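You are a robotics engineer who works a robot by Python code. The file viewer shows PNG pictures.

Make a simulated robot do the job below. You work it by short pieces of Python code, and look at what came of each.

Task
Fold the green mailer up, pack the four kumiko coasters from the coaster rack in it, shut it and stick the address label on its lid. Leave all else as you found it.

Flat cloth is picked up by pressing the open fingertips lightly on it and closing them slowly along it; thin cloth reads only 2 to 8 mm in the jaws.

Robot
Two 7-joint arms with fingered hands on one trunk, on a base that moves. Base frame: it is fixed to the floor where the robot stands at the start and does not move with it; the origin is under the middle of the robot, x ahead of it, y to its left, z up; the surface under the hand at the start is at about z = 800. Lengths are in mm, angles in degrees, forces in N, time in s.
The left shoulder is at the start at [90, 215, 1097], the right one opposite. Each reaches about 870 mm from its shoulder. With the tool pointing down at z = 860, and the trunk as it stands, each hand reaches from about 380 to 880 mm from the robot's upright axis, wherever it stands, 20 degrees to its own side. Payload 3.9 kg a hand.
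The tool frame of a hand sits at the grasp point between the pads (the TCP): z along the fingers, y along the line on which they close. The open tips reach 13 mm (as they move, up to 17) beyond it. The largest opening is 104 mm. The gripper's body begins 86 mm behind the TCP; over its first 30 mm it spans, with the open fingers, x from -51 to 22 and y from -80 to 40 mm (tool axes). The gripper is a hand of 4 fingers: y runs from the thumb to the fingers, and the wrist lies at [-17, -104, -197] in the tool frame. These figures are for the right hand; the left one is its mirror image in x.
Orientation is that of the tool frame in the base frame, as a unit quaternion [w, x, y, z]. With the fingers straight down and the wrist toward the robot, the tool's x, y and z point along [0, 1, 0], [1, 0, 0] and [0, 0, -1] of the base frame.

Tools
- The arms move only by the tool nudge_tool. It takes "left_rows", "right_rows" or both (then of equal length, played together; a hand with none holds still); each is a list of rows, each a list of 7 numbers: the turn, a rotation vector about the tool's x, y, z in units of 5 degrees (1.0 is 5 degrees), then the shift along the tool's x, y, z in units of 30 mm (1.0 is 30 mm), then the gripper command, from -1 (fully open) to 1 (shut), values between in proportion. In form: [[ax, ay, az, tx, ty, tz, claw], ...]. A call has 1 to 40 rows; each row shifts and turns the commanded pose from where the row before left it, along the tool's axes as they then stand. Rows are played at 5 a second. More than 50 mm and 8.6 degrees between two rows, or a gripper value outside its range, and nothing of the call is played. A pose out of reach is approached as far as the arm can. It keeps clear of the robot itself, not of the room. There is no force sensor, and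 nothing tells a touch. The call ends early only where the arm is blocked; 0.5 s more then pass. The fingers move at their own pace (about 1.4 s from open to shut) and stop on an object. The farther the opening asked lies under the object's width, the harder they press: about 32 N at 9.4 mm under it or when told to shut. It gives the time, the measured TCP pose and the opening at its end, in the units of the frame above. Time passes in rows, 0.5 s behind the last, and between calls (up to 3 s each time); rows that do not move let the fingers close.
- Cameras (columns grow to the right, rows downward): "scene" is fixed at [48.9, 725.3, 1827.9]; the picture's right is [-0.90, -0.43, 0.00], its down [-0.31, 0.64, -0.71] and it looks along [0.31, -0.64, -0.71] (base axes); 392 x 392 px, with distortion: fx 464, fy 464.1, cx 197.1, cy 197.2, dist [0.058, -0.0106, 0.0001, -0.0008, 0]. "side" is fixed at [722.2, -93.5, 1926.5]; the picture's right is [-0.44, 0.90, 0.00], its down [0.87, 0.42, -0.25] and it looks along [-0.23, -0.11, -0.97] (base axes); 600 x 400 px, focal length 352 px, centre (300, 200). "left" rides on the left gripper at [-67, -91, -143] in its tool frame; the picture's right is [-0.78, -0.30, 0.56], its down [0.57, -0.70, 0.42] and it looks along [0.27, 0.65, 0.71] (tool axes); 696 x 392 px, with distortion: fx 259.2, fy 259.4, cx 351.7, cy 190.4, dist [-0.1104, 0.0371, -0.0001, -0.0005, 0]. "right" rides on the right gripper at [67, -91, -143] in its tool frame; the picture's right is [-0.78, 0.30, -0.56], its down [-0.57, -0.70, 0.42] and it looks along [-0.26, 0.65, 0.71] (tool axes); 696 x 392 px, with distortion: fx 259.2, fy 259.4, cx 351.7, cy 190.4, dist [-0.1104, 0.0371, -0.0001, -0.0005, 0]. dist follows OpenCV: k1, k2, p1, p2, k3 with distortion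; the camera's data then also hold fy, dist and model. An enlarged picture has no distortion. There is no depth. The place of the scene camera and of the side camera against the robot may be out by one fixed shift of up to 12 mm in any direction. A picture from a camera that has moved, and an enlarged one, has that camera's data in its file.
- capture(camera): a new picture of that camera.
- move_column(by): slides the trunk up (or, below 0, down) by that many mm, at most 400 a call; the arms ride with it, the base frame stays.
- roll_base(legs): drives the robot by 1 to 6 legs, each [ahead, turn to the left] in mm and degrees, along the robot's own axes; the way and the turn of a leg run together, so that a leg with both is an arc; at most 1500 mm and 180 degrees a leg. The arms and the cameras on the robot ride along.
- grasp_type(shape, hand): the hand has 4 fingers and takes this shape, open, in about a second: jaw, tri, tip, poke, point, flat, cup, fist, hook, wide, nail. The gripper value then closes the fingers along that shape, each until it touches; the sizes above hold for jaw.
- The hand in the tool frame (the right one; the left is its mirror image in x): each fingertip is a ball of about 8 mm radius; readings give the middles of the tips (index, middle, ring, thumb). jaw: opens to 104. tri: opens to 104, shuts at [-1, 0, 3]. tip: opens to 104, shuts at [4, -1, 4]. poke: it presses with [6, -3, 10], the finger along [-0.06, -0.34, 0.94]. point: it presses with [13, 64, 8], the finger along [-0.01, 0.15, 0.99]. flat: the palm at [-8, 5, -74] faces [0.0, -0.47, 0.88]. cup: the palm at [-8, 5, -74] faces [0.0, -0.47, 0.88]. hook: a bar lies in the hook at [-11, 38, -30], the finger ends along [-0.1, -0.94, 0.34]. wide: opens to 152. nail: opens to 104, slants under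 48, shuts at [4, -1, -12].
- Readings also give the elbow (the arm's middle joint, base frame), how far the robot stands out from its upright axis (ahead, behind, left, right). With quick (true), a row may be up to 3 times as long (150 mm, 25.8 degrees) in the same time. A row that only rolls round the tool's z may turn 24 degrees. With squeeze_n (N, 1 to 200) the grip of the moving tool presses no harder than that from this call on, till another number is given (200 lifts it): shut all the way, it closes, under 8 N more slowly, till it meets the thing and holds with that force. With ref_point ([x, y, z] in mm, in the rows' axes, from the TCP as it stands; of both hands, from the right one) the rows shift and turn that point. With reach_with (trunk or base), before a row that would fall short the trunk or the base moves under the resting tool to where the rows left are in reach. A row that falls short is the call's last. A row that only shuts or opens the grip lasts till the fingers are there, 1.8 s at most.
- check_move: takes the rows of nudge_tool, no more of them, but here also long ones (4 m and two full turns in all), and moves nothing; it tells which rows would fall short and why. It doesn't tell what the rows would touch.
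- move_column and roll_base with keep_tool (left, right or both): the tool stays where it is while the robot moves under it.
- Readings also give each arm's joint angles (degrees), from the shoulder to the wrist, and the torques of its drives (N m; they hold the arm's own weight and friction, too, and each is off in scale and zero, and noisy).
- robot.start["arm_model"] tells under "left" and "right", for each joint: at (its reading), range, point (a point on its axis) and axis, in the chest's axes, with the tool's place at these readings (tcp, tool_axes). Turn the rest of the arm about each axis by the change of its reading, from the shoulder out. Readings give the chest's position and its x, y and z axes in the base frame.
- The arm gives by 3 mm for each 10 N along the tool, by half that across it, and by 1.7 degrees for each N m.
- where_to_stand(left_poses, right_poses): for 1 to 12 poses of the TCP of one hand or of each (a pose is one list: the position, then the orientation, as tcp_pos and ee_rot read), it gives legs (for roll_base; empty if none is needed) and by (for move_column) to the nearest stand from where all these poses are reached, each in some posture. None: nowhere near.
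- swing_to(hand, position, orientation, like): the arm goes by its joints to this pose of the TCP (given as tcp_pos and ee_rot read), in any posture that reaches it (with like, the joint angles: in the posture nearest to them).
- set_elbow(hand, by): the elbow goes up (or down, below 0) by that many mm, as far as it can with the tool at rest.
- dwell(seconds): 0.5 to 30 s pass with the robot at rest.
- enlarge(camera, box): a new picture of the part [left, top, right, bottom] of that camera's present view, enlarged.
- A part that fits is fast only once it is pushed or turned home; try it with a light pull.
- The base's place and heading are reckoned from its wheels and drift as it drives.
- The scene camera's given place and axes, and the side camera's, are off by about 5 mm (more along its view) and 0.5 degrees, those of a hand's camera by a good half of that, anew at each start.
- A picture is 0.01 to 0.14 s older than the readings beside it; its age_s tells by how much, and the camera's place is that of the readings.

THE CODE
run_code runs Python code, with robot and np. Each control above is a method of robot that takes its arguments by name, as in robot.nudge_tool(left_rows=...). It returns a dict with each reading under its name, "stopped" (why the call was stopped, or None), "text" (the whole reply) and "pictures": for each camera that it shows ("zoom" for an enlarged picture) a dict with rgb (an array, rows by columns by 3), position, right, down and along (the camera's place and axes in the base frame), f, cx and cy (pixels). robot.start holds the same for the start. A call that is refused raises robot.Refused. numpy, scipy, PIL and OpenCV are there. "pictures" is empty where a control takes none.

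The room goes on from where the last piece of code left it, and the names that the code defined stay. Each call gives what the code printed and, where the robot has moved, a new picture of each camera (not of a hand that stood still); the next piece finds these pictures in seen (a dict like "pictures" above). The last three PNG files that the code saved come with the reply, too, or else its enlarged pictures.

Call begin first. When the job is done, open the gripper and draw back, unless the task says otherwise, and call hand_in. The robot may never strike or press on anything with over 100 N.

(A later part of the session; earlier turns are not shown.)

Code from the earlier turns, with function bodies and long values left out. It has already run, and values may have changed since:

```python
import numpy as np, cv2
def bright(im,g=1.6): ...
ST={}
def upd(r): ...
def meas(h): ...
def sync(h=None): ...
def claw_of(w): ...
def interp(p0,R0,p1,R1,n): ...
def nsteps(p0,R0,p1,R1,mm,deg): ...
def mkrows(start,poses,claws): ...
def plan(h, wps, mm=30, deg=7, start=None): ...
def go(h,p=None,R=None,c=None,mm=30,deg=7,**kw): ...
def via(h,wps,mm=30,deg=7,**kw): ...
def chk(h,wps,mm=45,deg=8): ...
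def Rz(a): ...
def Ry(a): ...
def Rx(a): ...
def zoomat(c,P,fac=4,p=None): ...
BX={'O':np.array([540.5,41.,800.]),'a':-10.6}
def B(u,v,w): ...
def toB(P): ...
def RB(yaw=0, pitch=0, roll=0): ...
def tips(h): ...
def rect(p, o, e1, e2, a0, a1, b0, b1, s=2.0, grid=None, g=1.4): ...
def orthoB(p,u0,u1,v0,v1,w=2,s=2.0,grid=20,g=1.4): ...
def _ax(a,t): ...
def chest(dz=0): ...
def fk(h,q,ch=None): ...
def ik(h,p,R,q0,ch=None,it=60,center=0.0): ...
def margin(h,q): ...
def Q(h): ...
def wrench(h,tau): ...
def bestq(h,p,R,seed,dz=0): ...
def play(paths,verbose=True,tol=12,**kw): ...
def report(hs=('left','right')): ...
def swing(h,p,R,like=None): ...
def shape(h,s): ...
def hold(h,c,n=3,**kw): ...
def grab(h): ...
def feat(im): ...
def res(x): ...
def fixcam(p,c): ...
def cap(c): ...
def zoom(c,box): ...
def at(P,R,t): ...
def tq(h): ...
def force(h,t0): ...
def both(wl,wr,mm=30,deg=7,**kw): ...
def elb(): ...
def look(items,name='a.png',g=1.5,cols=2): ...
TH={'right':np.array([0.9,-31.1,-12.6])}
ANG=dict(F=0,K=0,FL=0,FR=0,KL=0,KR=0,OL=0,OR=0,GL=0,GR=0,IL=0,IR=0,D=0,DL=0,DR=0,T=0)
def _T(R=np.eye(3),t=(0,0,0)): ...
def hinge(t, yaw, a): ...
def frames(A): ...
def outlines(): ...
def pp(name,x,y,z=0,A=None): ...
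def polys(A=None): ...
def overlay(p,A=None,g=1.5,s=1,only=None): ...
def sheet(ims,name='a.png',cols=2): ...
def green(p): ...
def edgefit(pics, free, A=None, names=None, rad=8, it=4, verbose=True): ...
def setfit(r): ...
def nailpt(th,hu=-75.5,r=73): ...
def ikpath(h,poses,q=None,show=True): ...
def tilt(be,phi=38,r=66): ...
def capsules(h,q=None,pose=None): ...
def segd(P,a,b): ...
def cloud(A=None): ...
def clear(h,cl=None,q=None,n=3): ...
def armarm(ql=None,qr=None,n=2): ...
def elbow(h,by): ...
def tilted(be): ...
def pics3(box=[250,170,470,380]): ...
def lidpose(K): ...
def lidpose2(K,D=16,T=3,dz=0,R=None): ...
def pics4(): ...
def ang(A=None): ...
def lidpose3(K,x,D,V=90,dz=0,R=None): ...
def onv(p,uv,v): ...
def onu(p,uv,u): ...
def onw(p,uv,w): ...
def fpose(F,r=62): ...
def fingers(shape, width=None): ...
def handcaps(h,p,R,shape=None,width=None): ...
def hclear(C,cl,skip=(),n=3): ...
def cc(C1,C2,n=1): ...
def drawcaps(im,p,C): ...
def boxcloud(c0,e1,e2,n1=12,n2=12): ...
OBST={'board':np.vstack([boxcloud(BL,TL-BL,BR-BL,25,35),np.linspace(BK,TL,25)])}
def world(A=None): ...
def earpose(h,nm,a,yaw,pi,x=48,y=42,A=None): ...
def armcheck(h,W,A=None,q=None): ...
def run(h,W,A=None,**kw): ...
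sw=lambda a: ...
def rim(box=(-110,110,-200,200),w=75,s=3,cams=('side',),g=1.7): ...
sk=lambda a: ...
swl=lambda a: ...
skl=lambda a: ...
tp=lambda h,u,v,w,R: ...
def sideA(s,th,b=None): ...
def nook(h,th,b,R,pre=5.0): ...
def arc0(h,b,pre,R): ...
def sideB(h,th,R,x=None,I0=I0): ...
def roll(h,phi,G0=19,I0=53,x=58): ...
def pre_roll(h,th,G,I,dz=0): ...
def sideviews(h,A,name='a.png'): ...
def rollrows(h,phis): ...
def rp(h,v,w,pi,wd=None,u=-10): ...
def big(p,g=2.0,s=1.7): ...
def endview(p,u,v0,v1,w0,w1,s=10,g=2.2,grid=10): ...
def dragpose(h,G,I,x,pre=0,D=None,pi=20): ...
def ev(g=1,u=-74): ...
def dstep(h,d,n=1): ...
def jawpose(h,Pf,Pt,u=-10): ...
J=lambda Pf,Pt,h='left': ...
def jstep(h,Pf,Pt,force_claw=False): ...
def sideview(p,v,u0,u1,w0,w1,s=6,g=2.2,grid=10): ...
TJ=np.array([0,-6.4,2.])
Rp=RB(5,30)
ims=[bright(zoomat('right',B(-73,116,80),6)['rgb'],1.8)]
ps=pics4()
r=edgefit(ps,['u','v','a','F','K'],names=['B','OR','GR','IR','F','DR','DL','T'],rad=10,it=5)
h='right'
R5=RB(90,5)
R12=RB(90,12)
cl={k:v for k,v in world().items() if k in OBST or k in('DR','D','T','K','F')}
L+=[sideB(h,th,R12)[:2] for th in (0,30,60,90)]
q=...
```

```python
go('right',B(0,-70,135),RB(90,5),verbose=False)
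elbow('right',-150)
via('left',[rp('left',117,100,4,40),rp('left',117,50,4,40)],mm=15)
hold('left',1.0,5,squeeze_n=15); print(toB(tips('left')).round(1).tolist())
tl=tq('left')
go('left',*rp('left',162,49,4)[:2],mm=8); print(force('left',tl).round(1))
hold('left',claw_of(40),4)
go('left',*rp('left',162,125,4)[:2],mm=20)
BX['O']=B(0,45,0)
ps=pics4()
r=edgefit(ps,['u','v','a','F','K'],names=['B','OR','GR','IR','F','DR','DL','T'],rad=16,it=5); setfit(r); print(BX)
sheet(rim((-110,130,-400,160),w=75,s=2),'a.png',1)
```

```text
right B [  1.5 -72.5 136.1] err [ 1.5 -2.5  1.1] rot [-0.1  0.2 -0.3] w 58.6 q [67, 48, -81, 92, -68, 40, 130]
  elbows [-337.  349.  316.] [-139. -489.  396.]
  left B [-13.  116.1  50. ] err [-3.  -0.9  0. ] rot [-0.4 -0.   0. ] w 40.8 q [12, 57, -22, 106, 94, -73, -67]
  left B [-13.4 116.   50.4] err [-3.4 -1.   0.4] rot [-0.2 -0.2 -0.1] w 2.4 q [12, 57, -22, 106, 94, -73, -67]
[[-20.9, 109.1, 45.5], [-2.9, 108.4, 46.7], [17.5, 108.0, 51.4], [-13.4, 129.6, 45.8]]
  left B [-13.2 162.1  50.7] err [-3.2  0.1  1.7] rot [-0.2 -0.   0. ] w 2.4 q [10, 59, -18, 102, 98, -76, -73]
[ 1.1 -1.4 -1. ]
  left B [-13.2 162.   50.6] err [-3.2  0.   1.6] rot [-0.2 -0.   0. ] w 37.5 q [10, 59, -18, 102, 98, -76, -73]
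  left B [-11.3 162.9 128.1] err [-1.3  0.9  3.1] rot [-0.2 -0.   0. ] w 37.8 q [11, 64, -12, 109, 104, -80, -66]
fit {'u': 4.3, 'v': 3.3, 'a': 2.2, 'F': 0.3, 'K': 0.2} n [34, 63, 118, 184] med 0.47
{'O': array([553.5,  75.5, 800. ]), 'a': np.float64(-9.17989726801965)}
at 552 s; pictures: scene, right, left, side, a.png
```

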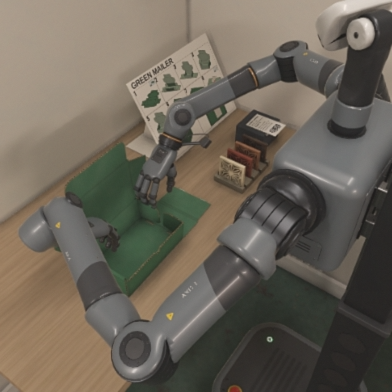

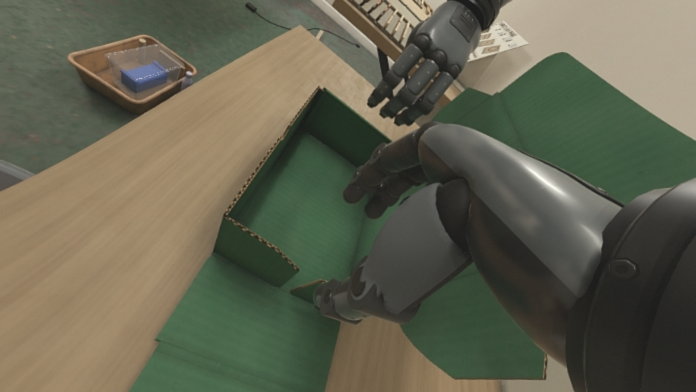

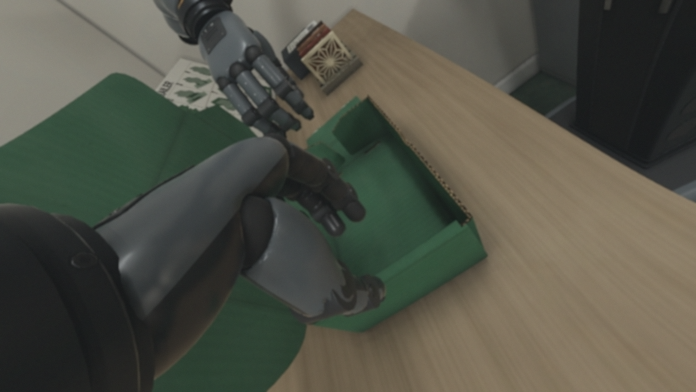

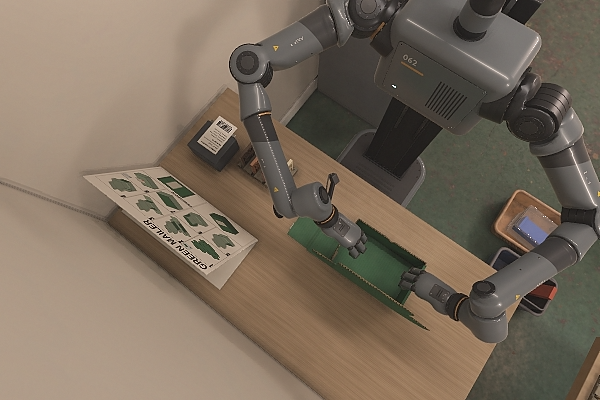

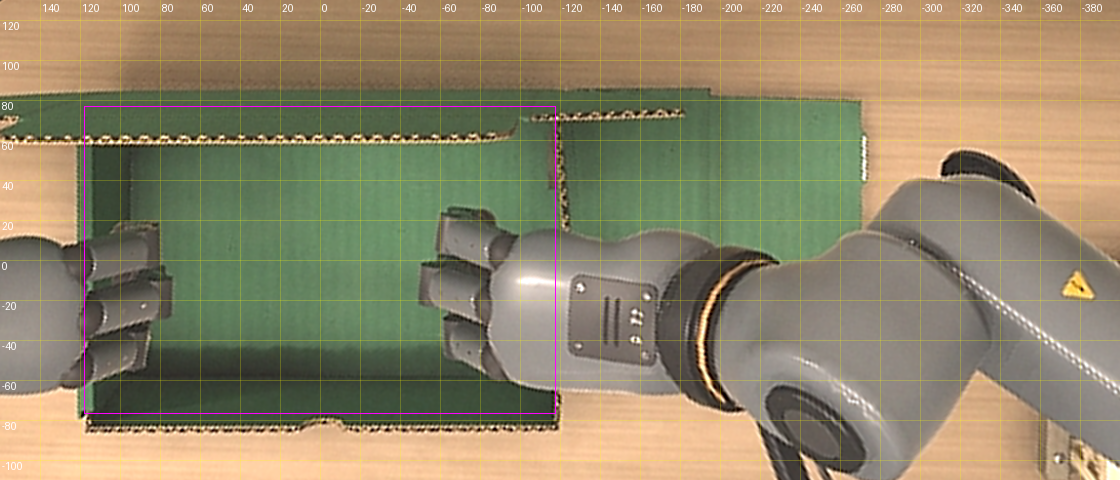

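```python
R5=RB(90,5); R12=RB(90,12)
cl={k:v for k,v in world().items() if k in OBST or k in('DR','D','T','K','F')}
L=[tp(h,0,-297,60,R5),tp(h,0,-297,7.5,R5),arc0(h,76,2,R5),tp(h,0,-292,28,R12)]
L+=[sideB(h,th,R12)[:2] for th in (30,60,90)]+[pre_roll(h,56,0,39,8)[:2],pre_roll(h,90,19,53)[:2],rp(h,113,36,12)[:2]]
for q in (Q(h),np.array([10,40,-40,100,70,-60,-40.])):
  for p,R in L:
    q,e=ik(h,p,R,q,None,60,0.1)
    print(toB(p).round(),'e',round(e),q.round(),hclear(handcaps(h,p,R,'nail',46),cl,n=1),hclear({k:v for k,v in capsules(h,q).items() if k in('upper','fore0','fore','wr')},cl,n=1))
  print()
```

```text
[   1. -265.   50.] e 0 [ 49.  59. -75.  86. -58.  46.  98.] [(43, 'T0', 'rack')] [(62, 'fore', 'rack')]
[   1. -265.   -2.] e 0 [ 44.  53. -75.  78. -58.  45.  92.] [(-2, 'T2', 'table')] [(14, 'fore', 'rack')]
[   1. -196.   72.] e 0 [ 55.  53. -78.  87. -62.  43. 109.] [(33, 'b2', 'DR')] [(91, 'fore', 'rack')]
[   1. -259.   22.] e 0 [ 41.  55. -70.  80. -52.  47.  87.] [(19, 'T2', 'table')] [(14, 'fore', 'rack')]
[   1. -166.  100.] e 0 [ 54.  52. -75.  88. -57.  41. 106.] [(33, 'b2', 'DR')] [(96, 'fore', 'rack')]
[   1. -100.  122.] e 0 [ 63.  45. -81.  87. -57.  37. 115.] [(34, 'b2', 'D')] [(81, 'fore', 'DR')]
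[  1. -33. 108.] e 0 [ 68.  34. -86.  79. -56.  33. 117.] [(34, 'b2', 'D')] [(23, 'fore', 'DR')]
[ -10. -219.  120.] e 0 [ 46.  62. -71.  94. -43.  44.  91.] [(58, 'R0', 'DR')] [(78, 'fore', 'rack')]
[ -10. -104.  102.] e 0 [ 54.  46. -78.  88. -49.  34. 100.] [(44, 'b2', 'DR')] [(84, 'fore', 'rack')]
[ -10. -113.   36.] e 0 [ 55.  41. -84.  80. -54.  33. 102.] [(33, 'T2', 'table')] [(57, 'fore', 'rack')]

[   1. -265.   50.] e 0 [ 25.  45. -38. 105.  83. -67. -53.] [(43, 'T0', 'rack')] [(98, 'wr', 'rack')]
[   1. -265.   -2.] e 0 [ 25.  43. -42.  98.  83. -62. -58.] [(-2, 'T2', 'table')] [(47, 'wr', 'rack')]
[   1. -196.   72.] e 0 [ 33.  42. -46. 107.  80. -63. -42.] [(33, 'b2', 'DR')] [(115, 'fore0', 'rack')]
[   1. -259.   22.] e 0 [ 24.  45. -39.  99.  92. -61. -62.] [(19, 'T2', 'table')] [(57, 'wr', 'rack')]
[   1. -166.  100.] e 0 [ 33.  41. -44. 108.  84. -60. -43.] [(33, 'b2', 'DR')] [(118, 'fore0', 'rack')]
[   1. -100.  122.] e 0 [ 40.  35. -49. 106.  79. -58. -33.] [(34, 'b2', 'D')] [(92, 'wr', 'DR')]
[  1. -33. 108.] e 0 [ 45.  25. -56.  99.  74. -54. -29.] [(34, 'b2', 'D')] [(56, 'wr', 'T')]
[ -10. -219.  120.] e 0 [ 26.  49. -35. 111.  99. -60. -54.] [(58, 'R0', 'DR')] [(128, 'wr', 'rack')]
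[ -10. -104.  102.] e 0 [ 33.  36. -47. 107.  84. -53. -43.] [(44, 'b2', 'DR')] [(90, 'wr', 'DR')]
[ -10. -113.   36.] e 0 [ 34.  33. -53. 100.  77. -53. -43.] [(33, 'T2', 'table')] [(69, 'wr', 'DR')]
at 552 s; pictures: none, as the robot has not moved
```

```python
def simswing(h,q0,q1,n=12,shape='jaw',wd=60):
    cl=world();o=[]
    for t in np.linspace(0,1,n):
        q=q0+(q1-q0)*t;p,R,_,_=fk(h,q)
        C=dict(handcaps(h,p,R,shape,wd));C.update({k:v for k,v in capsules(h,q).items() if k in('upper','fore0','fore','wr')})
        o.append((hclear(C,cl,n=1)[0],toB(p).round().tolist(),(armarm(None,q,1) if h=='right' else armarm(q,None,1))[0][0]))
    return o
P0=B(-20,-300,220);R0=RB(90,5)
qa,e=ik(h,P0,R0,Q(h),None,60,0.1);qb,e2=ik(h,P0,R0,[25,45,-38,105,83,-67,-53],None,60,0.1)
print(qa.round(),e,qb.round(),e2)
for x in simswing(h,qa,qb): print(x)
```

```text
[ 60.  79. -71. 104. -50.  55. 108.] 6.301566314169807e-05 [ 31.  63. -25. 122. 102. -74. -41.] 0.0005868613617597155
((106, 'R1', 'DR'), [-20.0, -300.0, 220.0], 327)
((101, 'R2', 'DR'), [17.0, -249.0, 273.0], 327)
((100, 'I2', 'T'), [59.0, -224.0, 328.0], 328)
((126, 'I2', 'T'), [102.0, -225.0, 372.0], 328)
((167, 'I2', 'T'), [142.0, -245.0, 395.0], 328)
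((155, 'T2', 'board'), [172.0, -273.0, 393.0], 328)
((131, 'T2', 'board'), [185.0, -300.0, 368.0], 328)
((107, 'R2', 'board'), [178.0, -318.0, 329.0], 329)
((96, 'R2', 'board'), [150.0, -324.0, 286.0], 329)
((113, 'I2', 'DR'), [105.0, -320.0, 250.0], 329)
((96, 'I2', 'DR'), [46.0, -310.0, 227.0], 329)
((106, 'R1', 'DR'), [-20.0, -300.0, 220.0], 329)
at 552 s; pictures: none, as the robot has not moved
```

```python
P0=B(-20,-310,310);R0=RB(90,15)
run('right',[(B(-20,-200,200),RB(90,10)),(P0,R0)],mm=40)
qb,e2=ik(h,P0,R0,[25,45,-38,105,83,-67,-53],None,60,0.1);print(qb.round(),e2)
print(min(x[0] for x in simswing(h,Q(h),qb)))
swing(h,P0,R0,qb); elb()
via('left',[(B(5,50,120),RB(-90,0),0.45),(B(5,48,30),RB(-90,0))],mm=25)
tl=tq('left'); go('left',B(5,48,8),mm=4); print(force('left',tl).round(1))
```

```text
arm right margin 39 [(195, 'fore', 'rack'), (271, 'fore', 'board')]
  right B [ -22.1 -310.5  307.7] err [-2.1 -0.5 -2.3] rot [-0.   0.  -0.5] w 58.6 q [55, 86, -58, 105, -38, 61, 104]
[ 30.  62. -10. 120. 115. -80. -40.] 3.1337331112691574e-05
(142, 'R2', 'board')
  right B [ -20.6 -310.7  309.1] err [-0.6 -0.7 -0.9] rot [0.1 0.3 0.1] w 58.8 q [30, 61, -9, 120, 114, -80, -40]
  elbows [-330.  320.  324.] [-288. -623.  342.]
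  left B [ 2.6 47.7 33.7] err [-2.4 -0.3  3.7] rot [-0.2  0.1  0.2] w 28.1 q [16, 54, -29, 104, 87, -70, -61]
  left B [ 3.7 47.9 16.1] err [-1.3 -0.1  8.1] rot [-0.  -0.2  0.2] w 28.7 q [16, 53, -30, 102, 86, -69, -62]
[0.3 1.6 9.1]
at 562 s; pictures: scene, right, left, side
```

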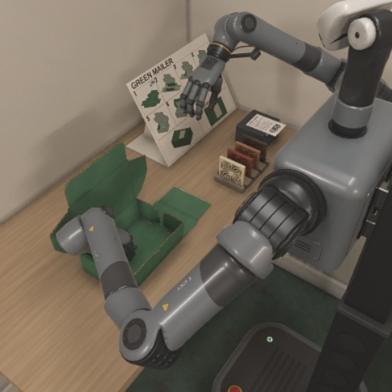

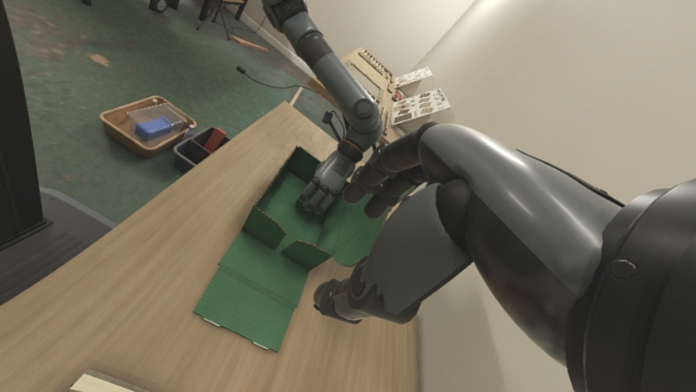

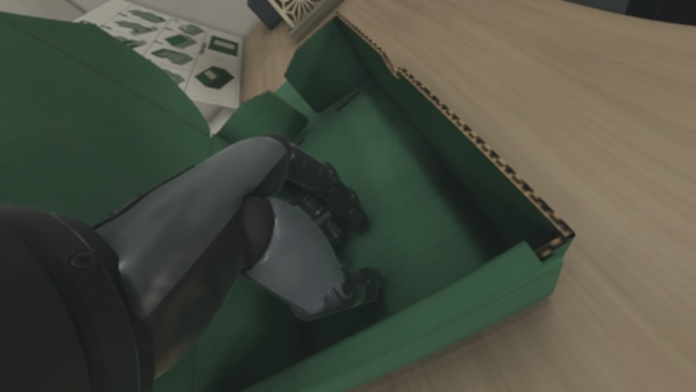

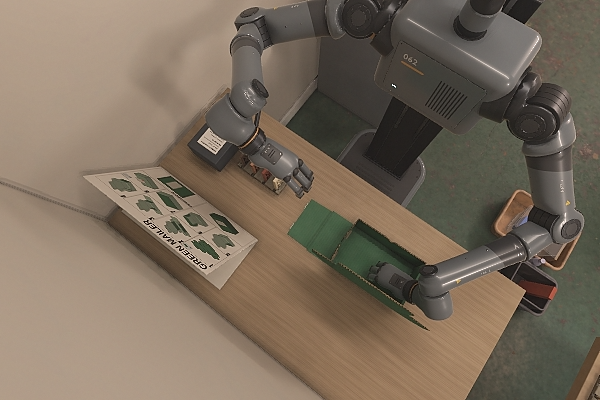

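```python
go('left',B(5,48,6),mm=4,verbose=False); print(force('left',tl).round(1))
run(h,[(B(0,-275,150),R5)],mm=40)
shape(h,'nail'); hold(h,0.12,3,squeeze_n=200); print(np.round(ST['right_fingertips'],1).tolist())
run(h,[tp(h,0,-297,30,R5)],mm=30)
ps=pics4()
r=edgefit(ps,['u','v','a'],names=['B','OR','GR','IR','F'],rad=8,it=4); setfit(r); print(BX)
print(toB(tips(h)).round(1).tolist())
sheet([overlay(zoomat('right',B(0,-270,5),2),g=1.6,only=['OR','GR','IR']),overlay(zoomat('side',B(0,-220,5),4),g=1.4,only=['OR','GR','IR'])],'a.png',2)
```

```text
[-0.7  2.4 14. ]
arm right margin 30 [(175, 'fore0', 'rack')]
  right B [   0.  -275.7  150.9] err [ 0.  -0.7  0.9] rot [0.1 0.2 0.2] w 58.8 q [30, 52, -31, 114, 91, -73, -44]
  right B [   0.  -275.6  151.1] err [ 0.  -0.6  1.1] rot [0.1 0.2 0.2] w 45.5 q [30, 52, -31, 114, 91, -73, -44]
[[9.3, 28.9, -12.0], [-11.2, -4.0, -45.8], [-30.1, -6.9, -53.5], [0.1, -32.8, -13.0]]
arm right margin 43 [(69, 'wr', 'rack')]
  right B [  -0.2 -265.2   21. ] err [-1.1 -0.3  0.8] rot [0.1 0.3 0.2] w 45.5 q [25, 44, -40, 101, 83, -64, -56]
fit {'u': -0.1, 'v': 0.2, 'a': 0.0} n [36, 49, 138, 123] med 0.47
{'O': array([553.4,  75.7, 800. ]), 'a': np.float64(-9.13353620426665)}
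[[-9.6, -237.7, 35.5], [11.1, -273.4, 66.2], [30.1, -276.9, 73.5], [-0.3, -299.2, 31.1]]
at 569 s; pictures: scene, right, side, a.png
```

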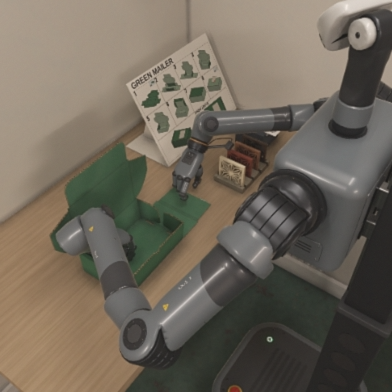

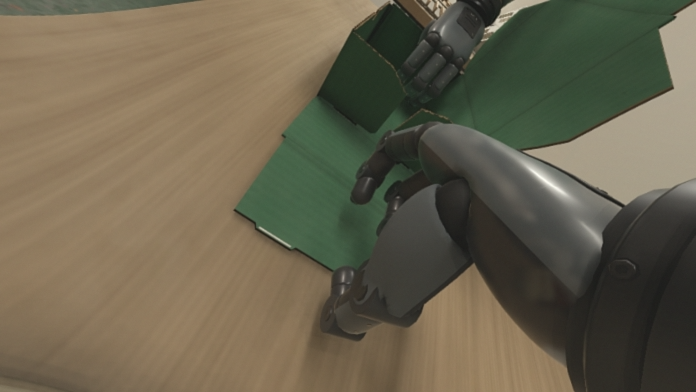

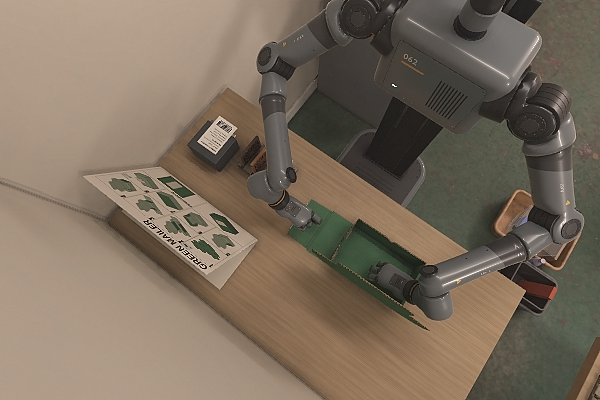

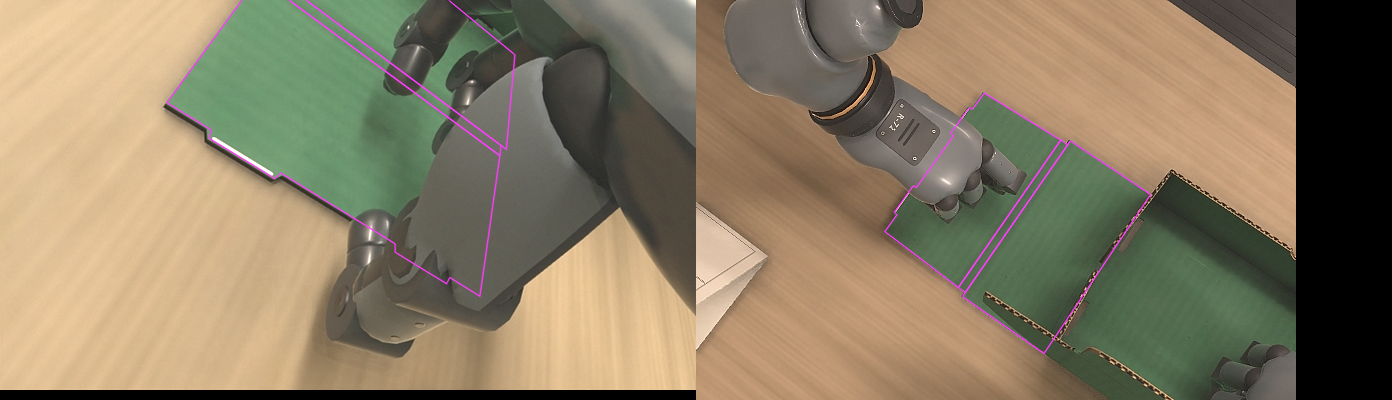

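```python
TH['right']=np.array([0.1,-32.8,-13.0])
go(h,*tp(h,0,-297,14,R5),mm=8,verbose=False); tr=tq(h)
go(h,*tp(h,0,-297,7.5,R5),mm=3); print(force(h,tr).round(1),toB(tips(h))[3].round(1))
go(h,*tp(h,0,-283.5,7.5,R5),mm=3); print(force(h,tr).round(1),toB(tips(h))[3].round(1))
sheet([bright(zoomat('right',B(0,-280,5),4)['rgb'],1.6),bright(zoomat('scene',B(0,-270,15),6)['rgb'],1.6)],'a.png',2)
```

```text
right B [   0.5 -264.3   -1.2] err [ 0.4 -1.1  1.4] rot [0.1 0.2 0.2] w 45.5 q [25, 42, -41, 98, 82, -63, -58]
[-0.2 -0.3  1.9] [  -0.2 -298.1    9.1]
  right B [   1.3 -254.3   -1.1] err [ 1.2 -4.6  1.5] rot [-0.3  0.1  0.1] w 46.1 q [25, 41, -42, 98, 81, -63, -57]
[-1.6 -8.4  6.1] [   0.5 -288.8    9.6]
at 572 s; pictures: scene, right, side, a.png
```

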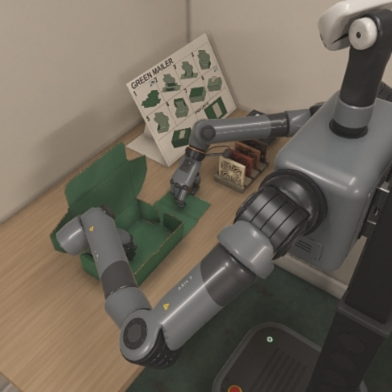

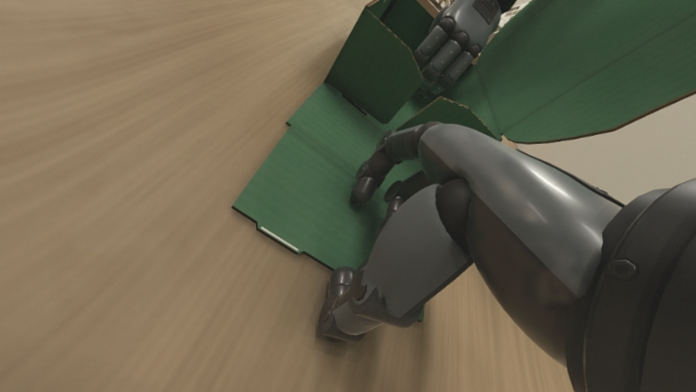

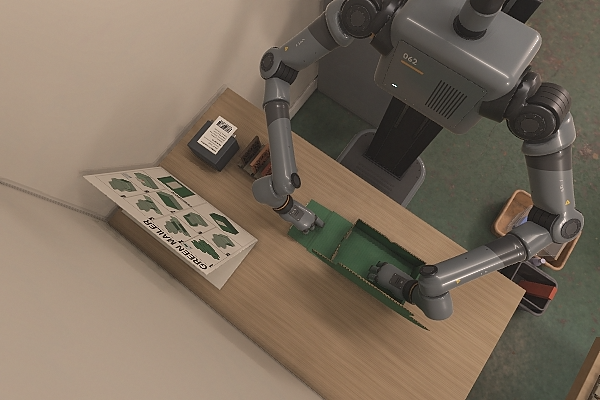

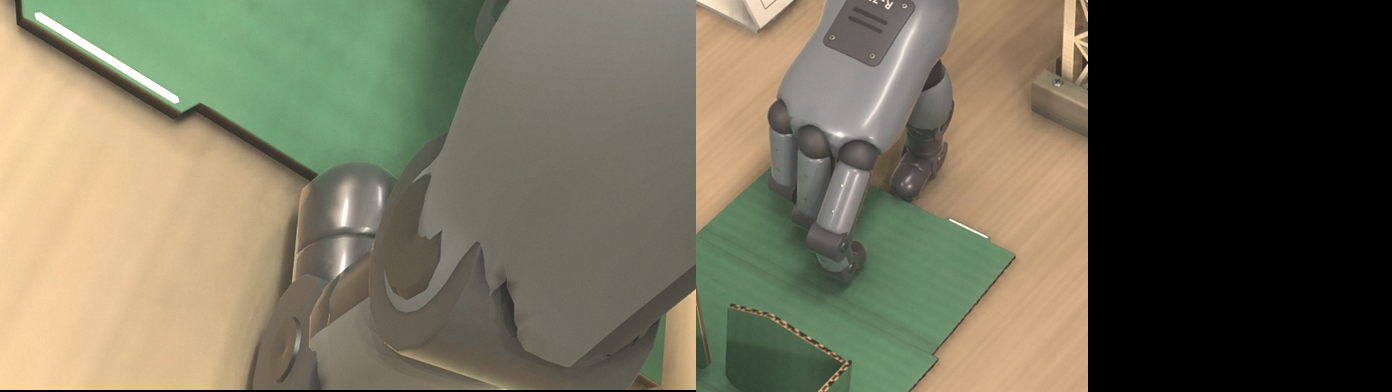

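```python
via(h,[arc0(h,b,3,R5) for b in (2,5,10,15,20,25)],mm=4); print(force(h,tr).round(1),toB(tips(h))[3].round(1))
A=sideA('R',0,25)
ps=sideviews(h,A)
```

```text
right B [  -0.8 -243.2   29.9] err [-0.9 -0.3  0.4] rot [-0.2 -0.2 -0. ] w 44.8 q [26, 42, -41, 103, 80, -64, -52]
[ 0.2 -2.6  0.5] [  -0.7 -275.3   40.3]
at 574 s; pictures: scene, right, left, side, a.png
```

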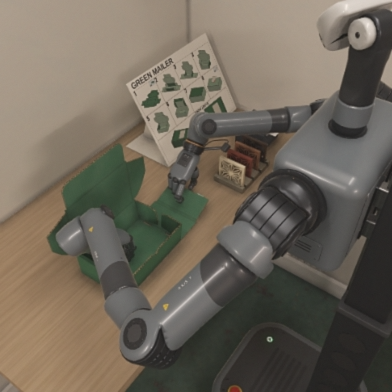

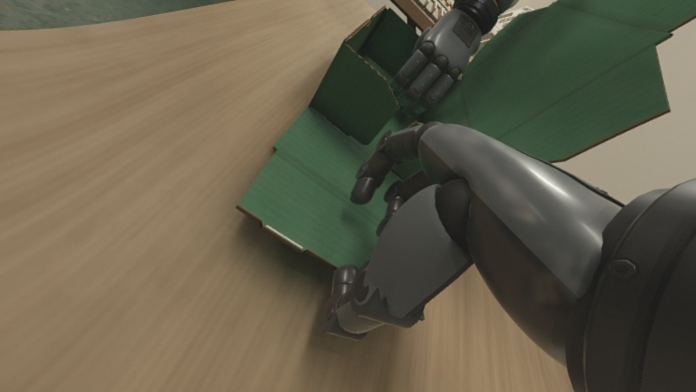

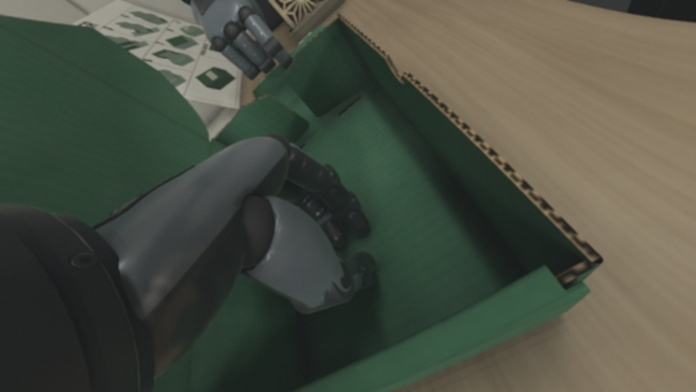

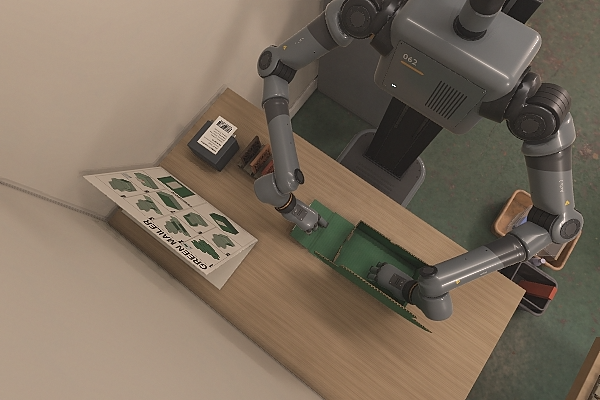

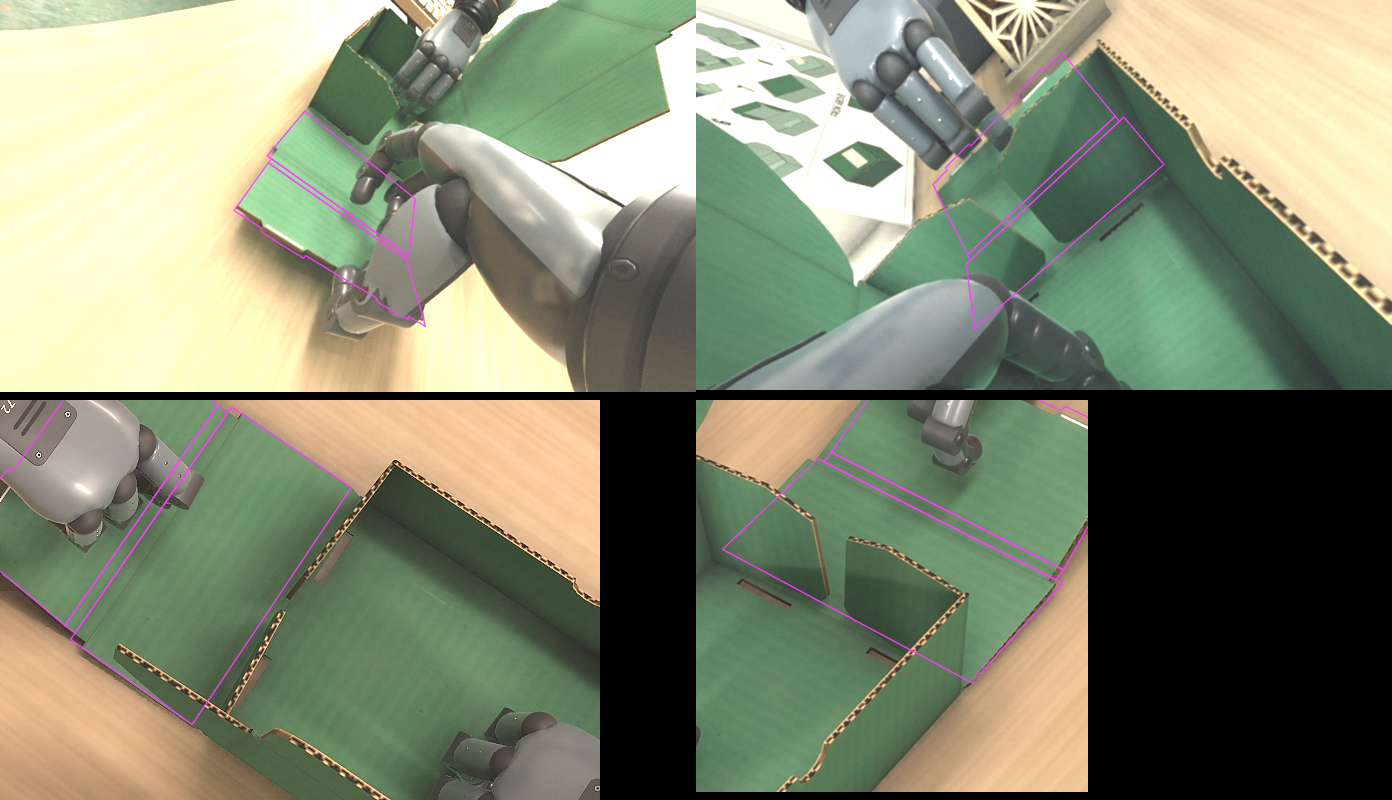

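```python
ps=pics4()
r=edgefit(ps,['u','v','a','OR','IR'],A=dict(ANG,OR=3,GR=8,IR=10),names=['B','OR','GR','IR','F','DR','DL','T','OL'],rad=10,it=5)
BX['O'],BX['a']=r[0],r[1]; print(BX,{k:round(r[2][k],1) for k in('OR','GR','IR')})
print(toB(tips(h))[3].round(1),pp('IR',74,0,0,r[2]).round(1)); print(force('left',tl).round(1)); report(['left'])
ps=sideviews(h,r[2])
```

```text
fit {'u': 0.9, 'v': 6.8, 'a': 0.1, 'OR': -0.6, 'IR': 0.4} n [32, 13, 152, 248] med 0.44
{'O': array([555.5,  82.3, 800. ]), 'a': np.float64(-9.026658159302869)} {'OR': np.float64(2.4), 'GR': 8, 'IR': np.float64(10.4)}
[  -2.2 -282.1   40.3] [   0.  -274.    32.3]
[ 0.4  0.1 10.5]
  left B [ 2.8 38.6 14.1] err [-1.5 -2.4  8.1] rot [-0.4 -0.1  0.2] w 24.6 q [16, 52, -30, 102, 86, -69, -63]
at 574 s; pictures: a.png
```

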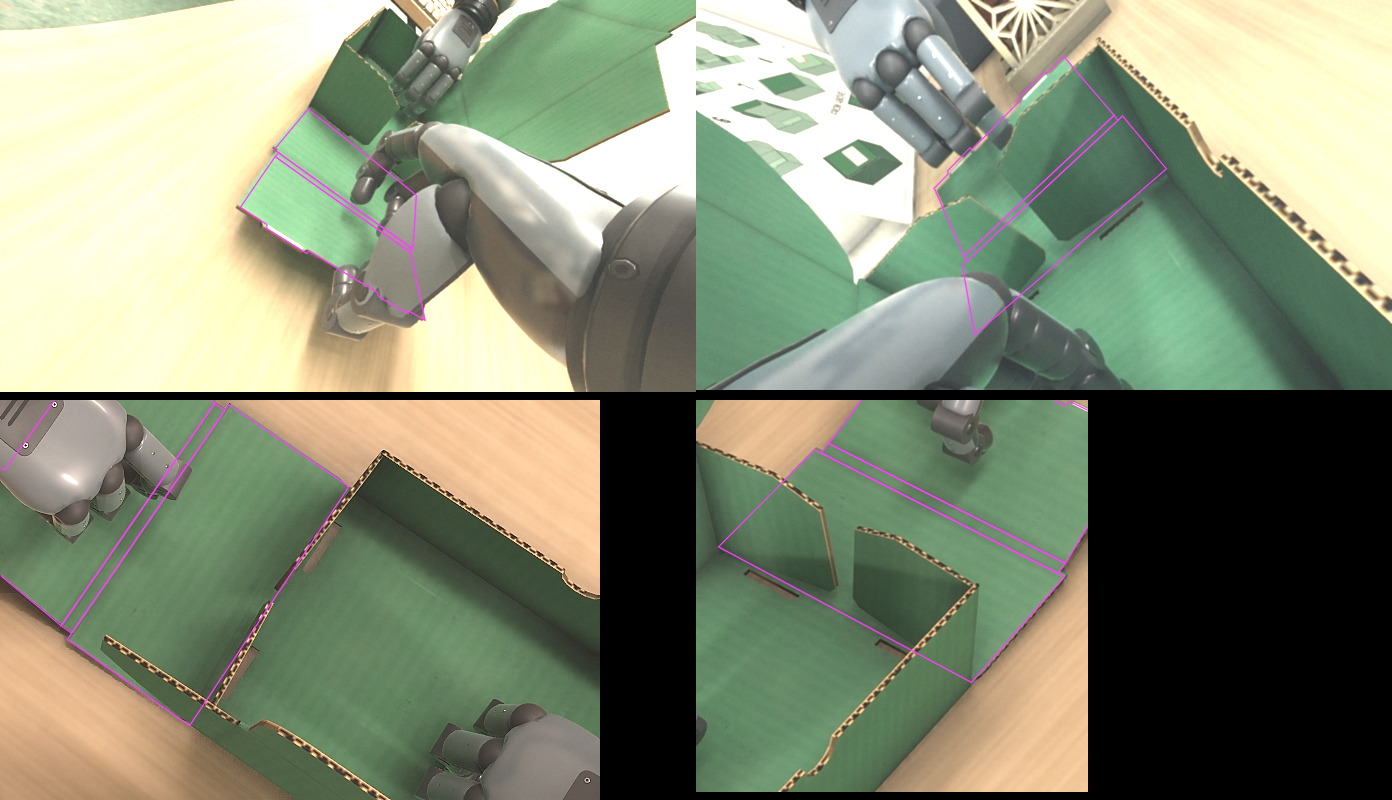

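```python
go('left',B(4,41,3),mm=2,verbose=False,tol=20); print(force('left',tl).round(1))
via(h,[arc0(h,b,2,R5) for b in (26,31,36,42,48)],mm=4); print(force(h,tr).round(1),toB(tips(h))[3].round(1))
ps=pics4()
r=edgefit(ps,['u','v','a','OR','IR'],A=dict(ANG,OR=2,GR=15,IR=31),names=['B','OR','GR','IR','F','DR','DL','T','OL'],rad=8,it=4)
ps=sideviews(h,r[2])
```

```text
[ 1.3 -0.3 18.3]
  right B [   0.7 -226.8   56.1] err [ 0.5 -0.5  1.7] rot [-0.2 -0.2 -0. ] w 45.3 q [29, 41, -42, 105, 79, -65, -47]
[-0.6 -0.5  0.3] [  -0.5 -258.4   66. ]
fit {'u': -0.2, 'v': 0.0, 'a': -0.0, 'OR': -3.2, 'IR': -41.0} n [36, 42, 153, 233] med 0.6
at 578 s; pictures: scene, right, left, side, a.png
```

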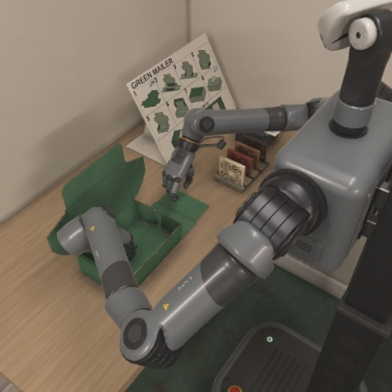

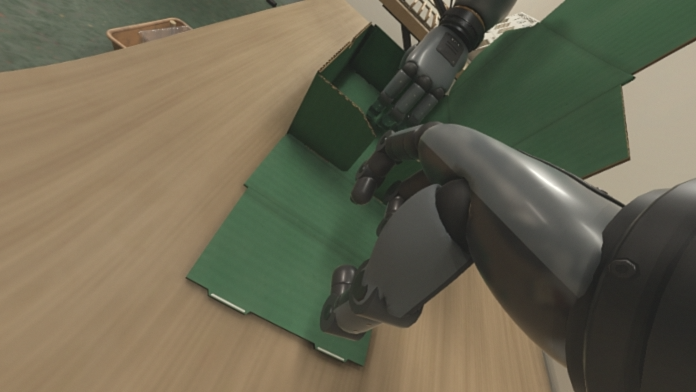

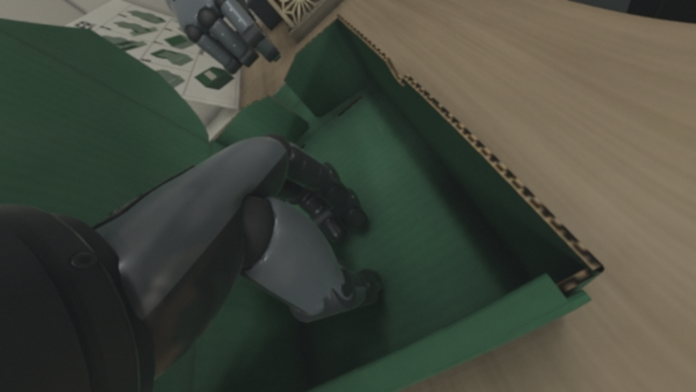

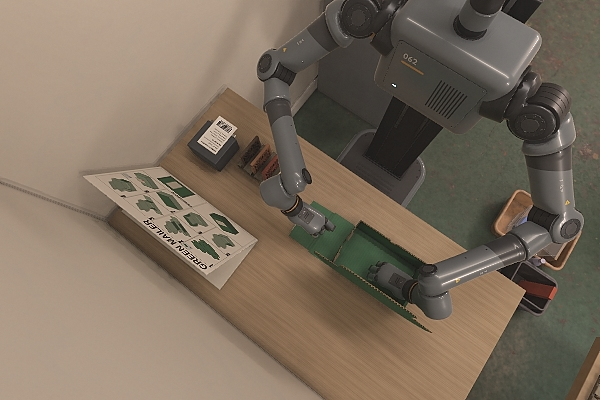

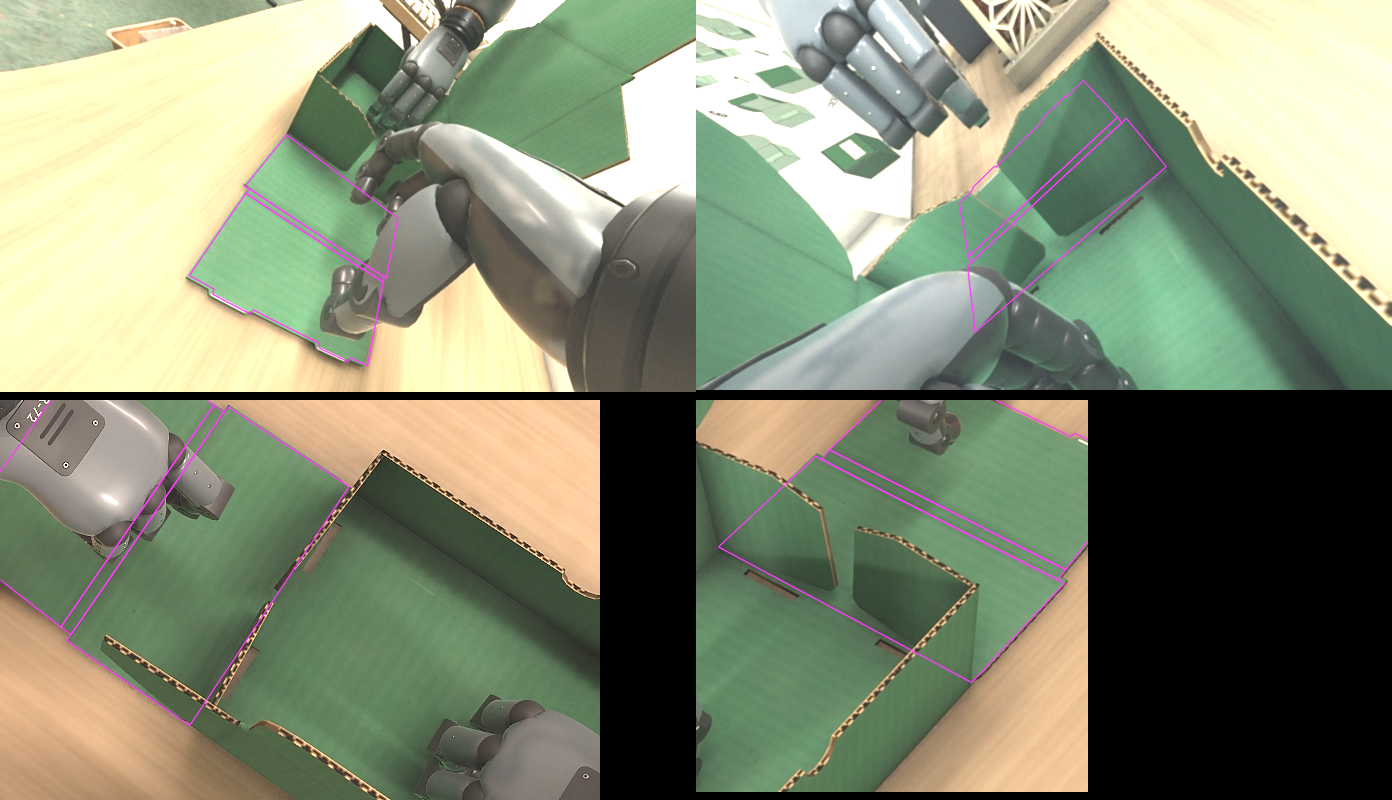

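```python
BX['O'],BX['a']=r[0],r[1]
via(h,[tp(h,0,-298,50,R5),tp(h,0,-298,14,R5)],mm=12,verbose=False); tr=tq(h)
go(h,*tp(h,0,-297,7.8,R5),mm=3,verbose=False); print(force(h,tr).round(1),toB(tips(h))[3].round(1))
go(h,*tp(h,0,-284.5,7.8,R5),mm=3,verbose=False); print(force(h,tr).round(1),toB(tips(h))[3].round(1))
via(h,[arc0(h,b,3.5,R5) for b in (3,6,10,15,20,25,30,35)],mm=4); print(force(h,tr).round(1),toB(tips(h))[3].round(1))
ps=pics4()
r=edgefit(ps,['u','v','a','OR','IR'],A=dict(ANG,OR=1,GR=12,IR=21),names=['B','OR','GR','IR','F','DR','DL','T','OL'],rad=8,it=4)
ps=sideviews(h,r[2])
```

```text
[ 0.5  0.2 -0.6] [  -1.3 -294.3    8.3]
[-2.4 -6.1  3.7] [   0.5 -285.6    9.3]
  right B [   2.  -240.1   42.4] err [ 1.8 -4.   1.8] rot [-0.4 -0.1 -0.4] w 45.5 q [28, 42, -42, 104, 80, -64, -49]
[-2.3 -9.7  4.9] [   1.5 -273.8   52.5]
fit {'u': 0.5, 'v': 1.4, 'a': 0.2, 'OR': -1.4, 'IR': 2.2} n [33, 57, 153, 248] med 0.46
at 585 s; pictures: scene, right, side, a.png
```

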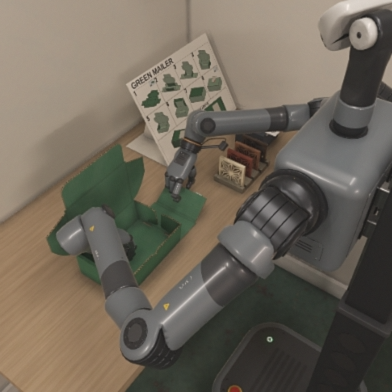

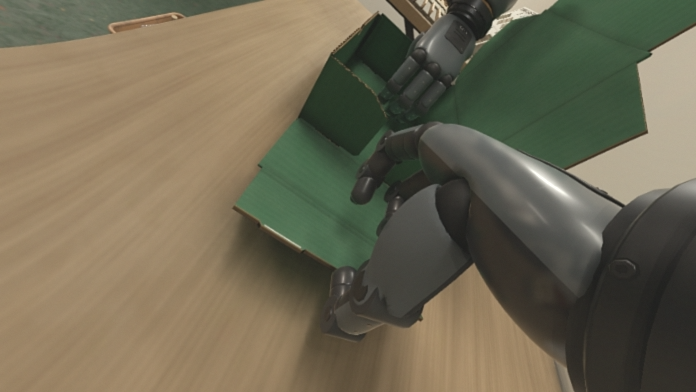

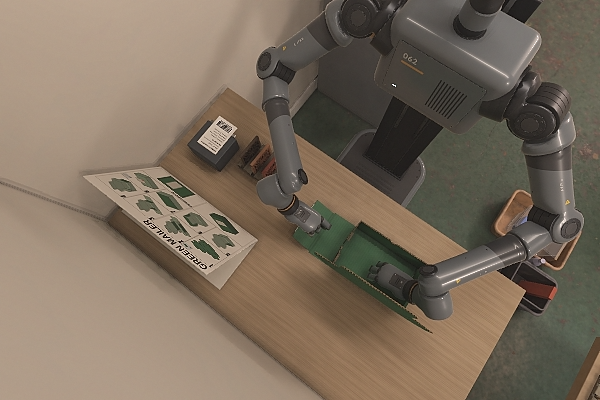

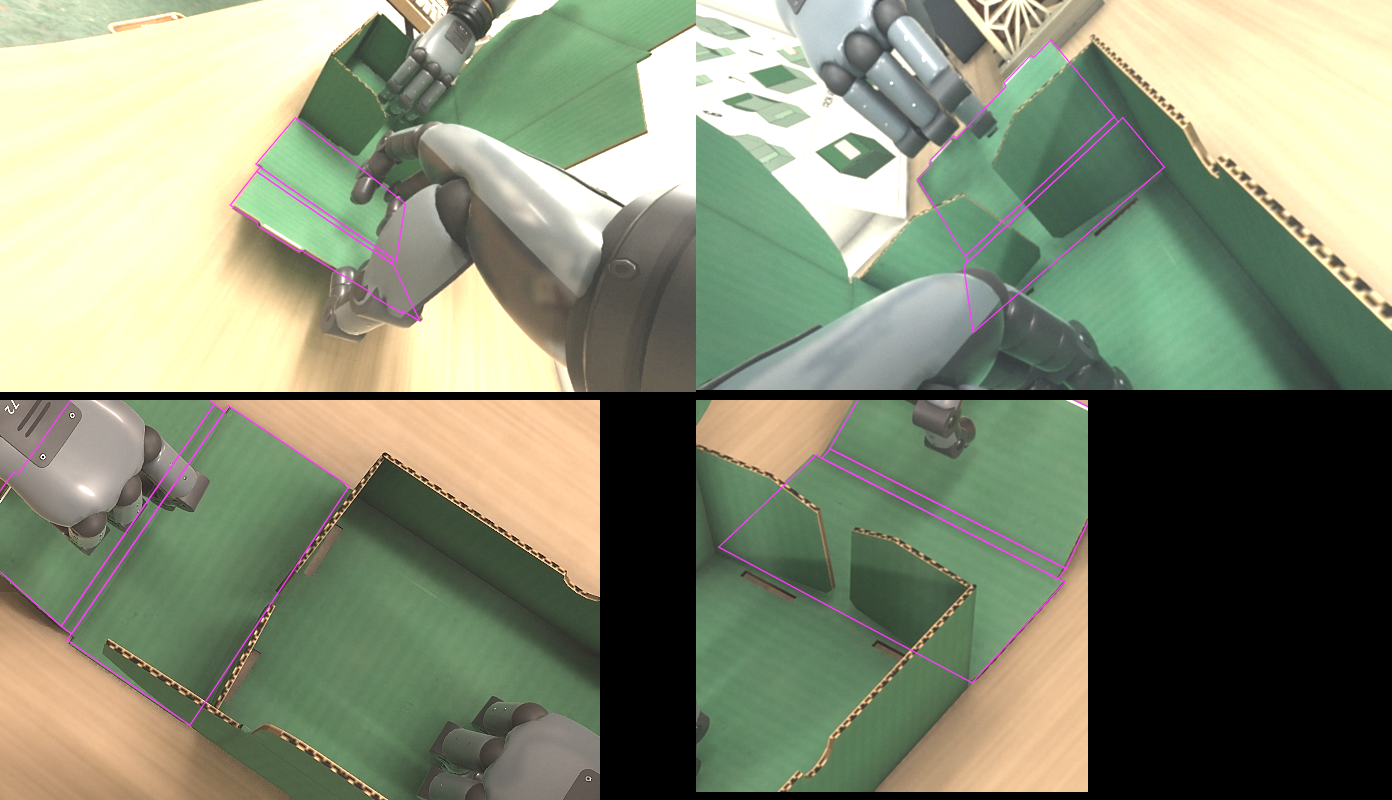

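```python
via(h,[arc0(h,b,2.3,R5) for b in (40,46,52,58)],mm=4,verbose=False); print(force(h,tr).round(1),toB(tips(h))[3].round(1))
via(h,[arc0(h,b,2.5,R5) for b in (64,70,76)],mm=4,verbose=False); print(force(h,tr).round(1),toB(tips(h))[3].round(1))
ps=sideviews(h,sideA('R',0,76),'b.png')
via(h,[arc0(h,b,-2,R5) for b in (70,60)]+[tp(h,0,-275,85,R5),tp(h,0,-298,72,R12)],mm=8)
ps=pics4()
r=edgefit(ps,['u','v','a','OR','IR'],A=dict(ANG,OR=0,GR=0,IR=36),names=['B','OR','GR','IR','F','DR','DL','T','OL'],rad=10,it=5)
ps=sideviews(h,r[2])
```

```text
[-0.5 -6.7  6.1] [  -0.5 -251.8   74.6]
[-2.2 -5.7  8. ] [  -0.  -227.1   86.4]
  right B [   0.  -262.9   65.1] err [-0.2  0.3 -1. ] rot [-0.3 -0.2 -0.1] w 45.3 q [24, 45, -35, 105, 90, -65, -57]
fit {'u': 0.3, 'v': 1.4, 'a': 0.2, 'OR': 0.1, 'IR': -4.8} n [49, 32, 149, 254] med 0.56
at 593 s; pictures: scene, right, side, b.png, a.png
```

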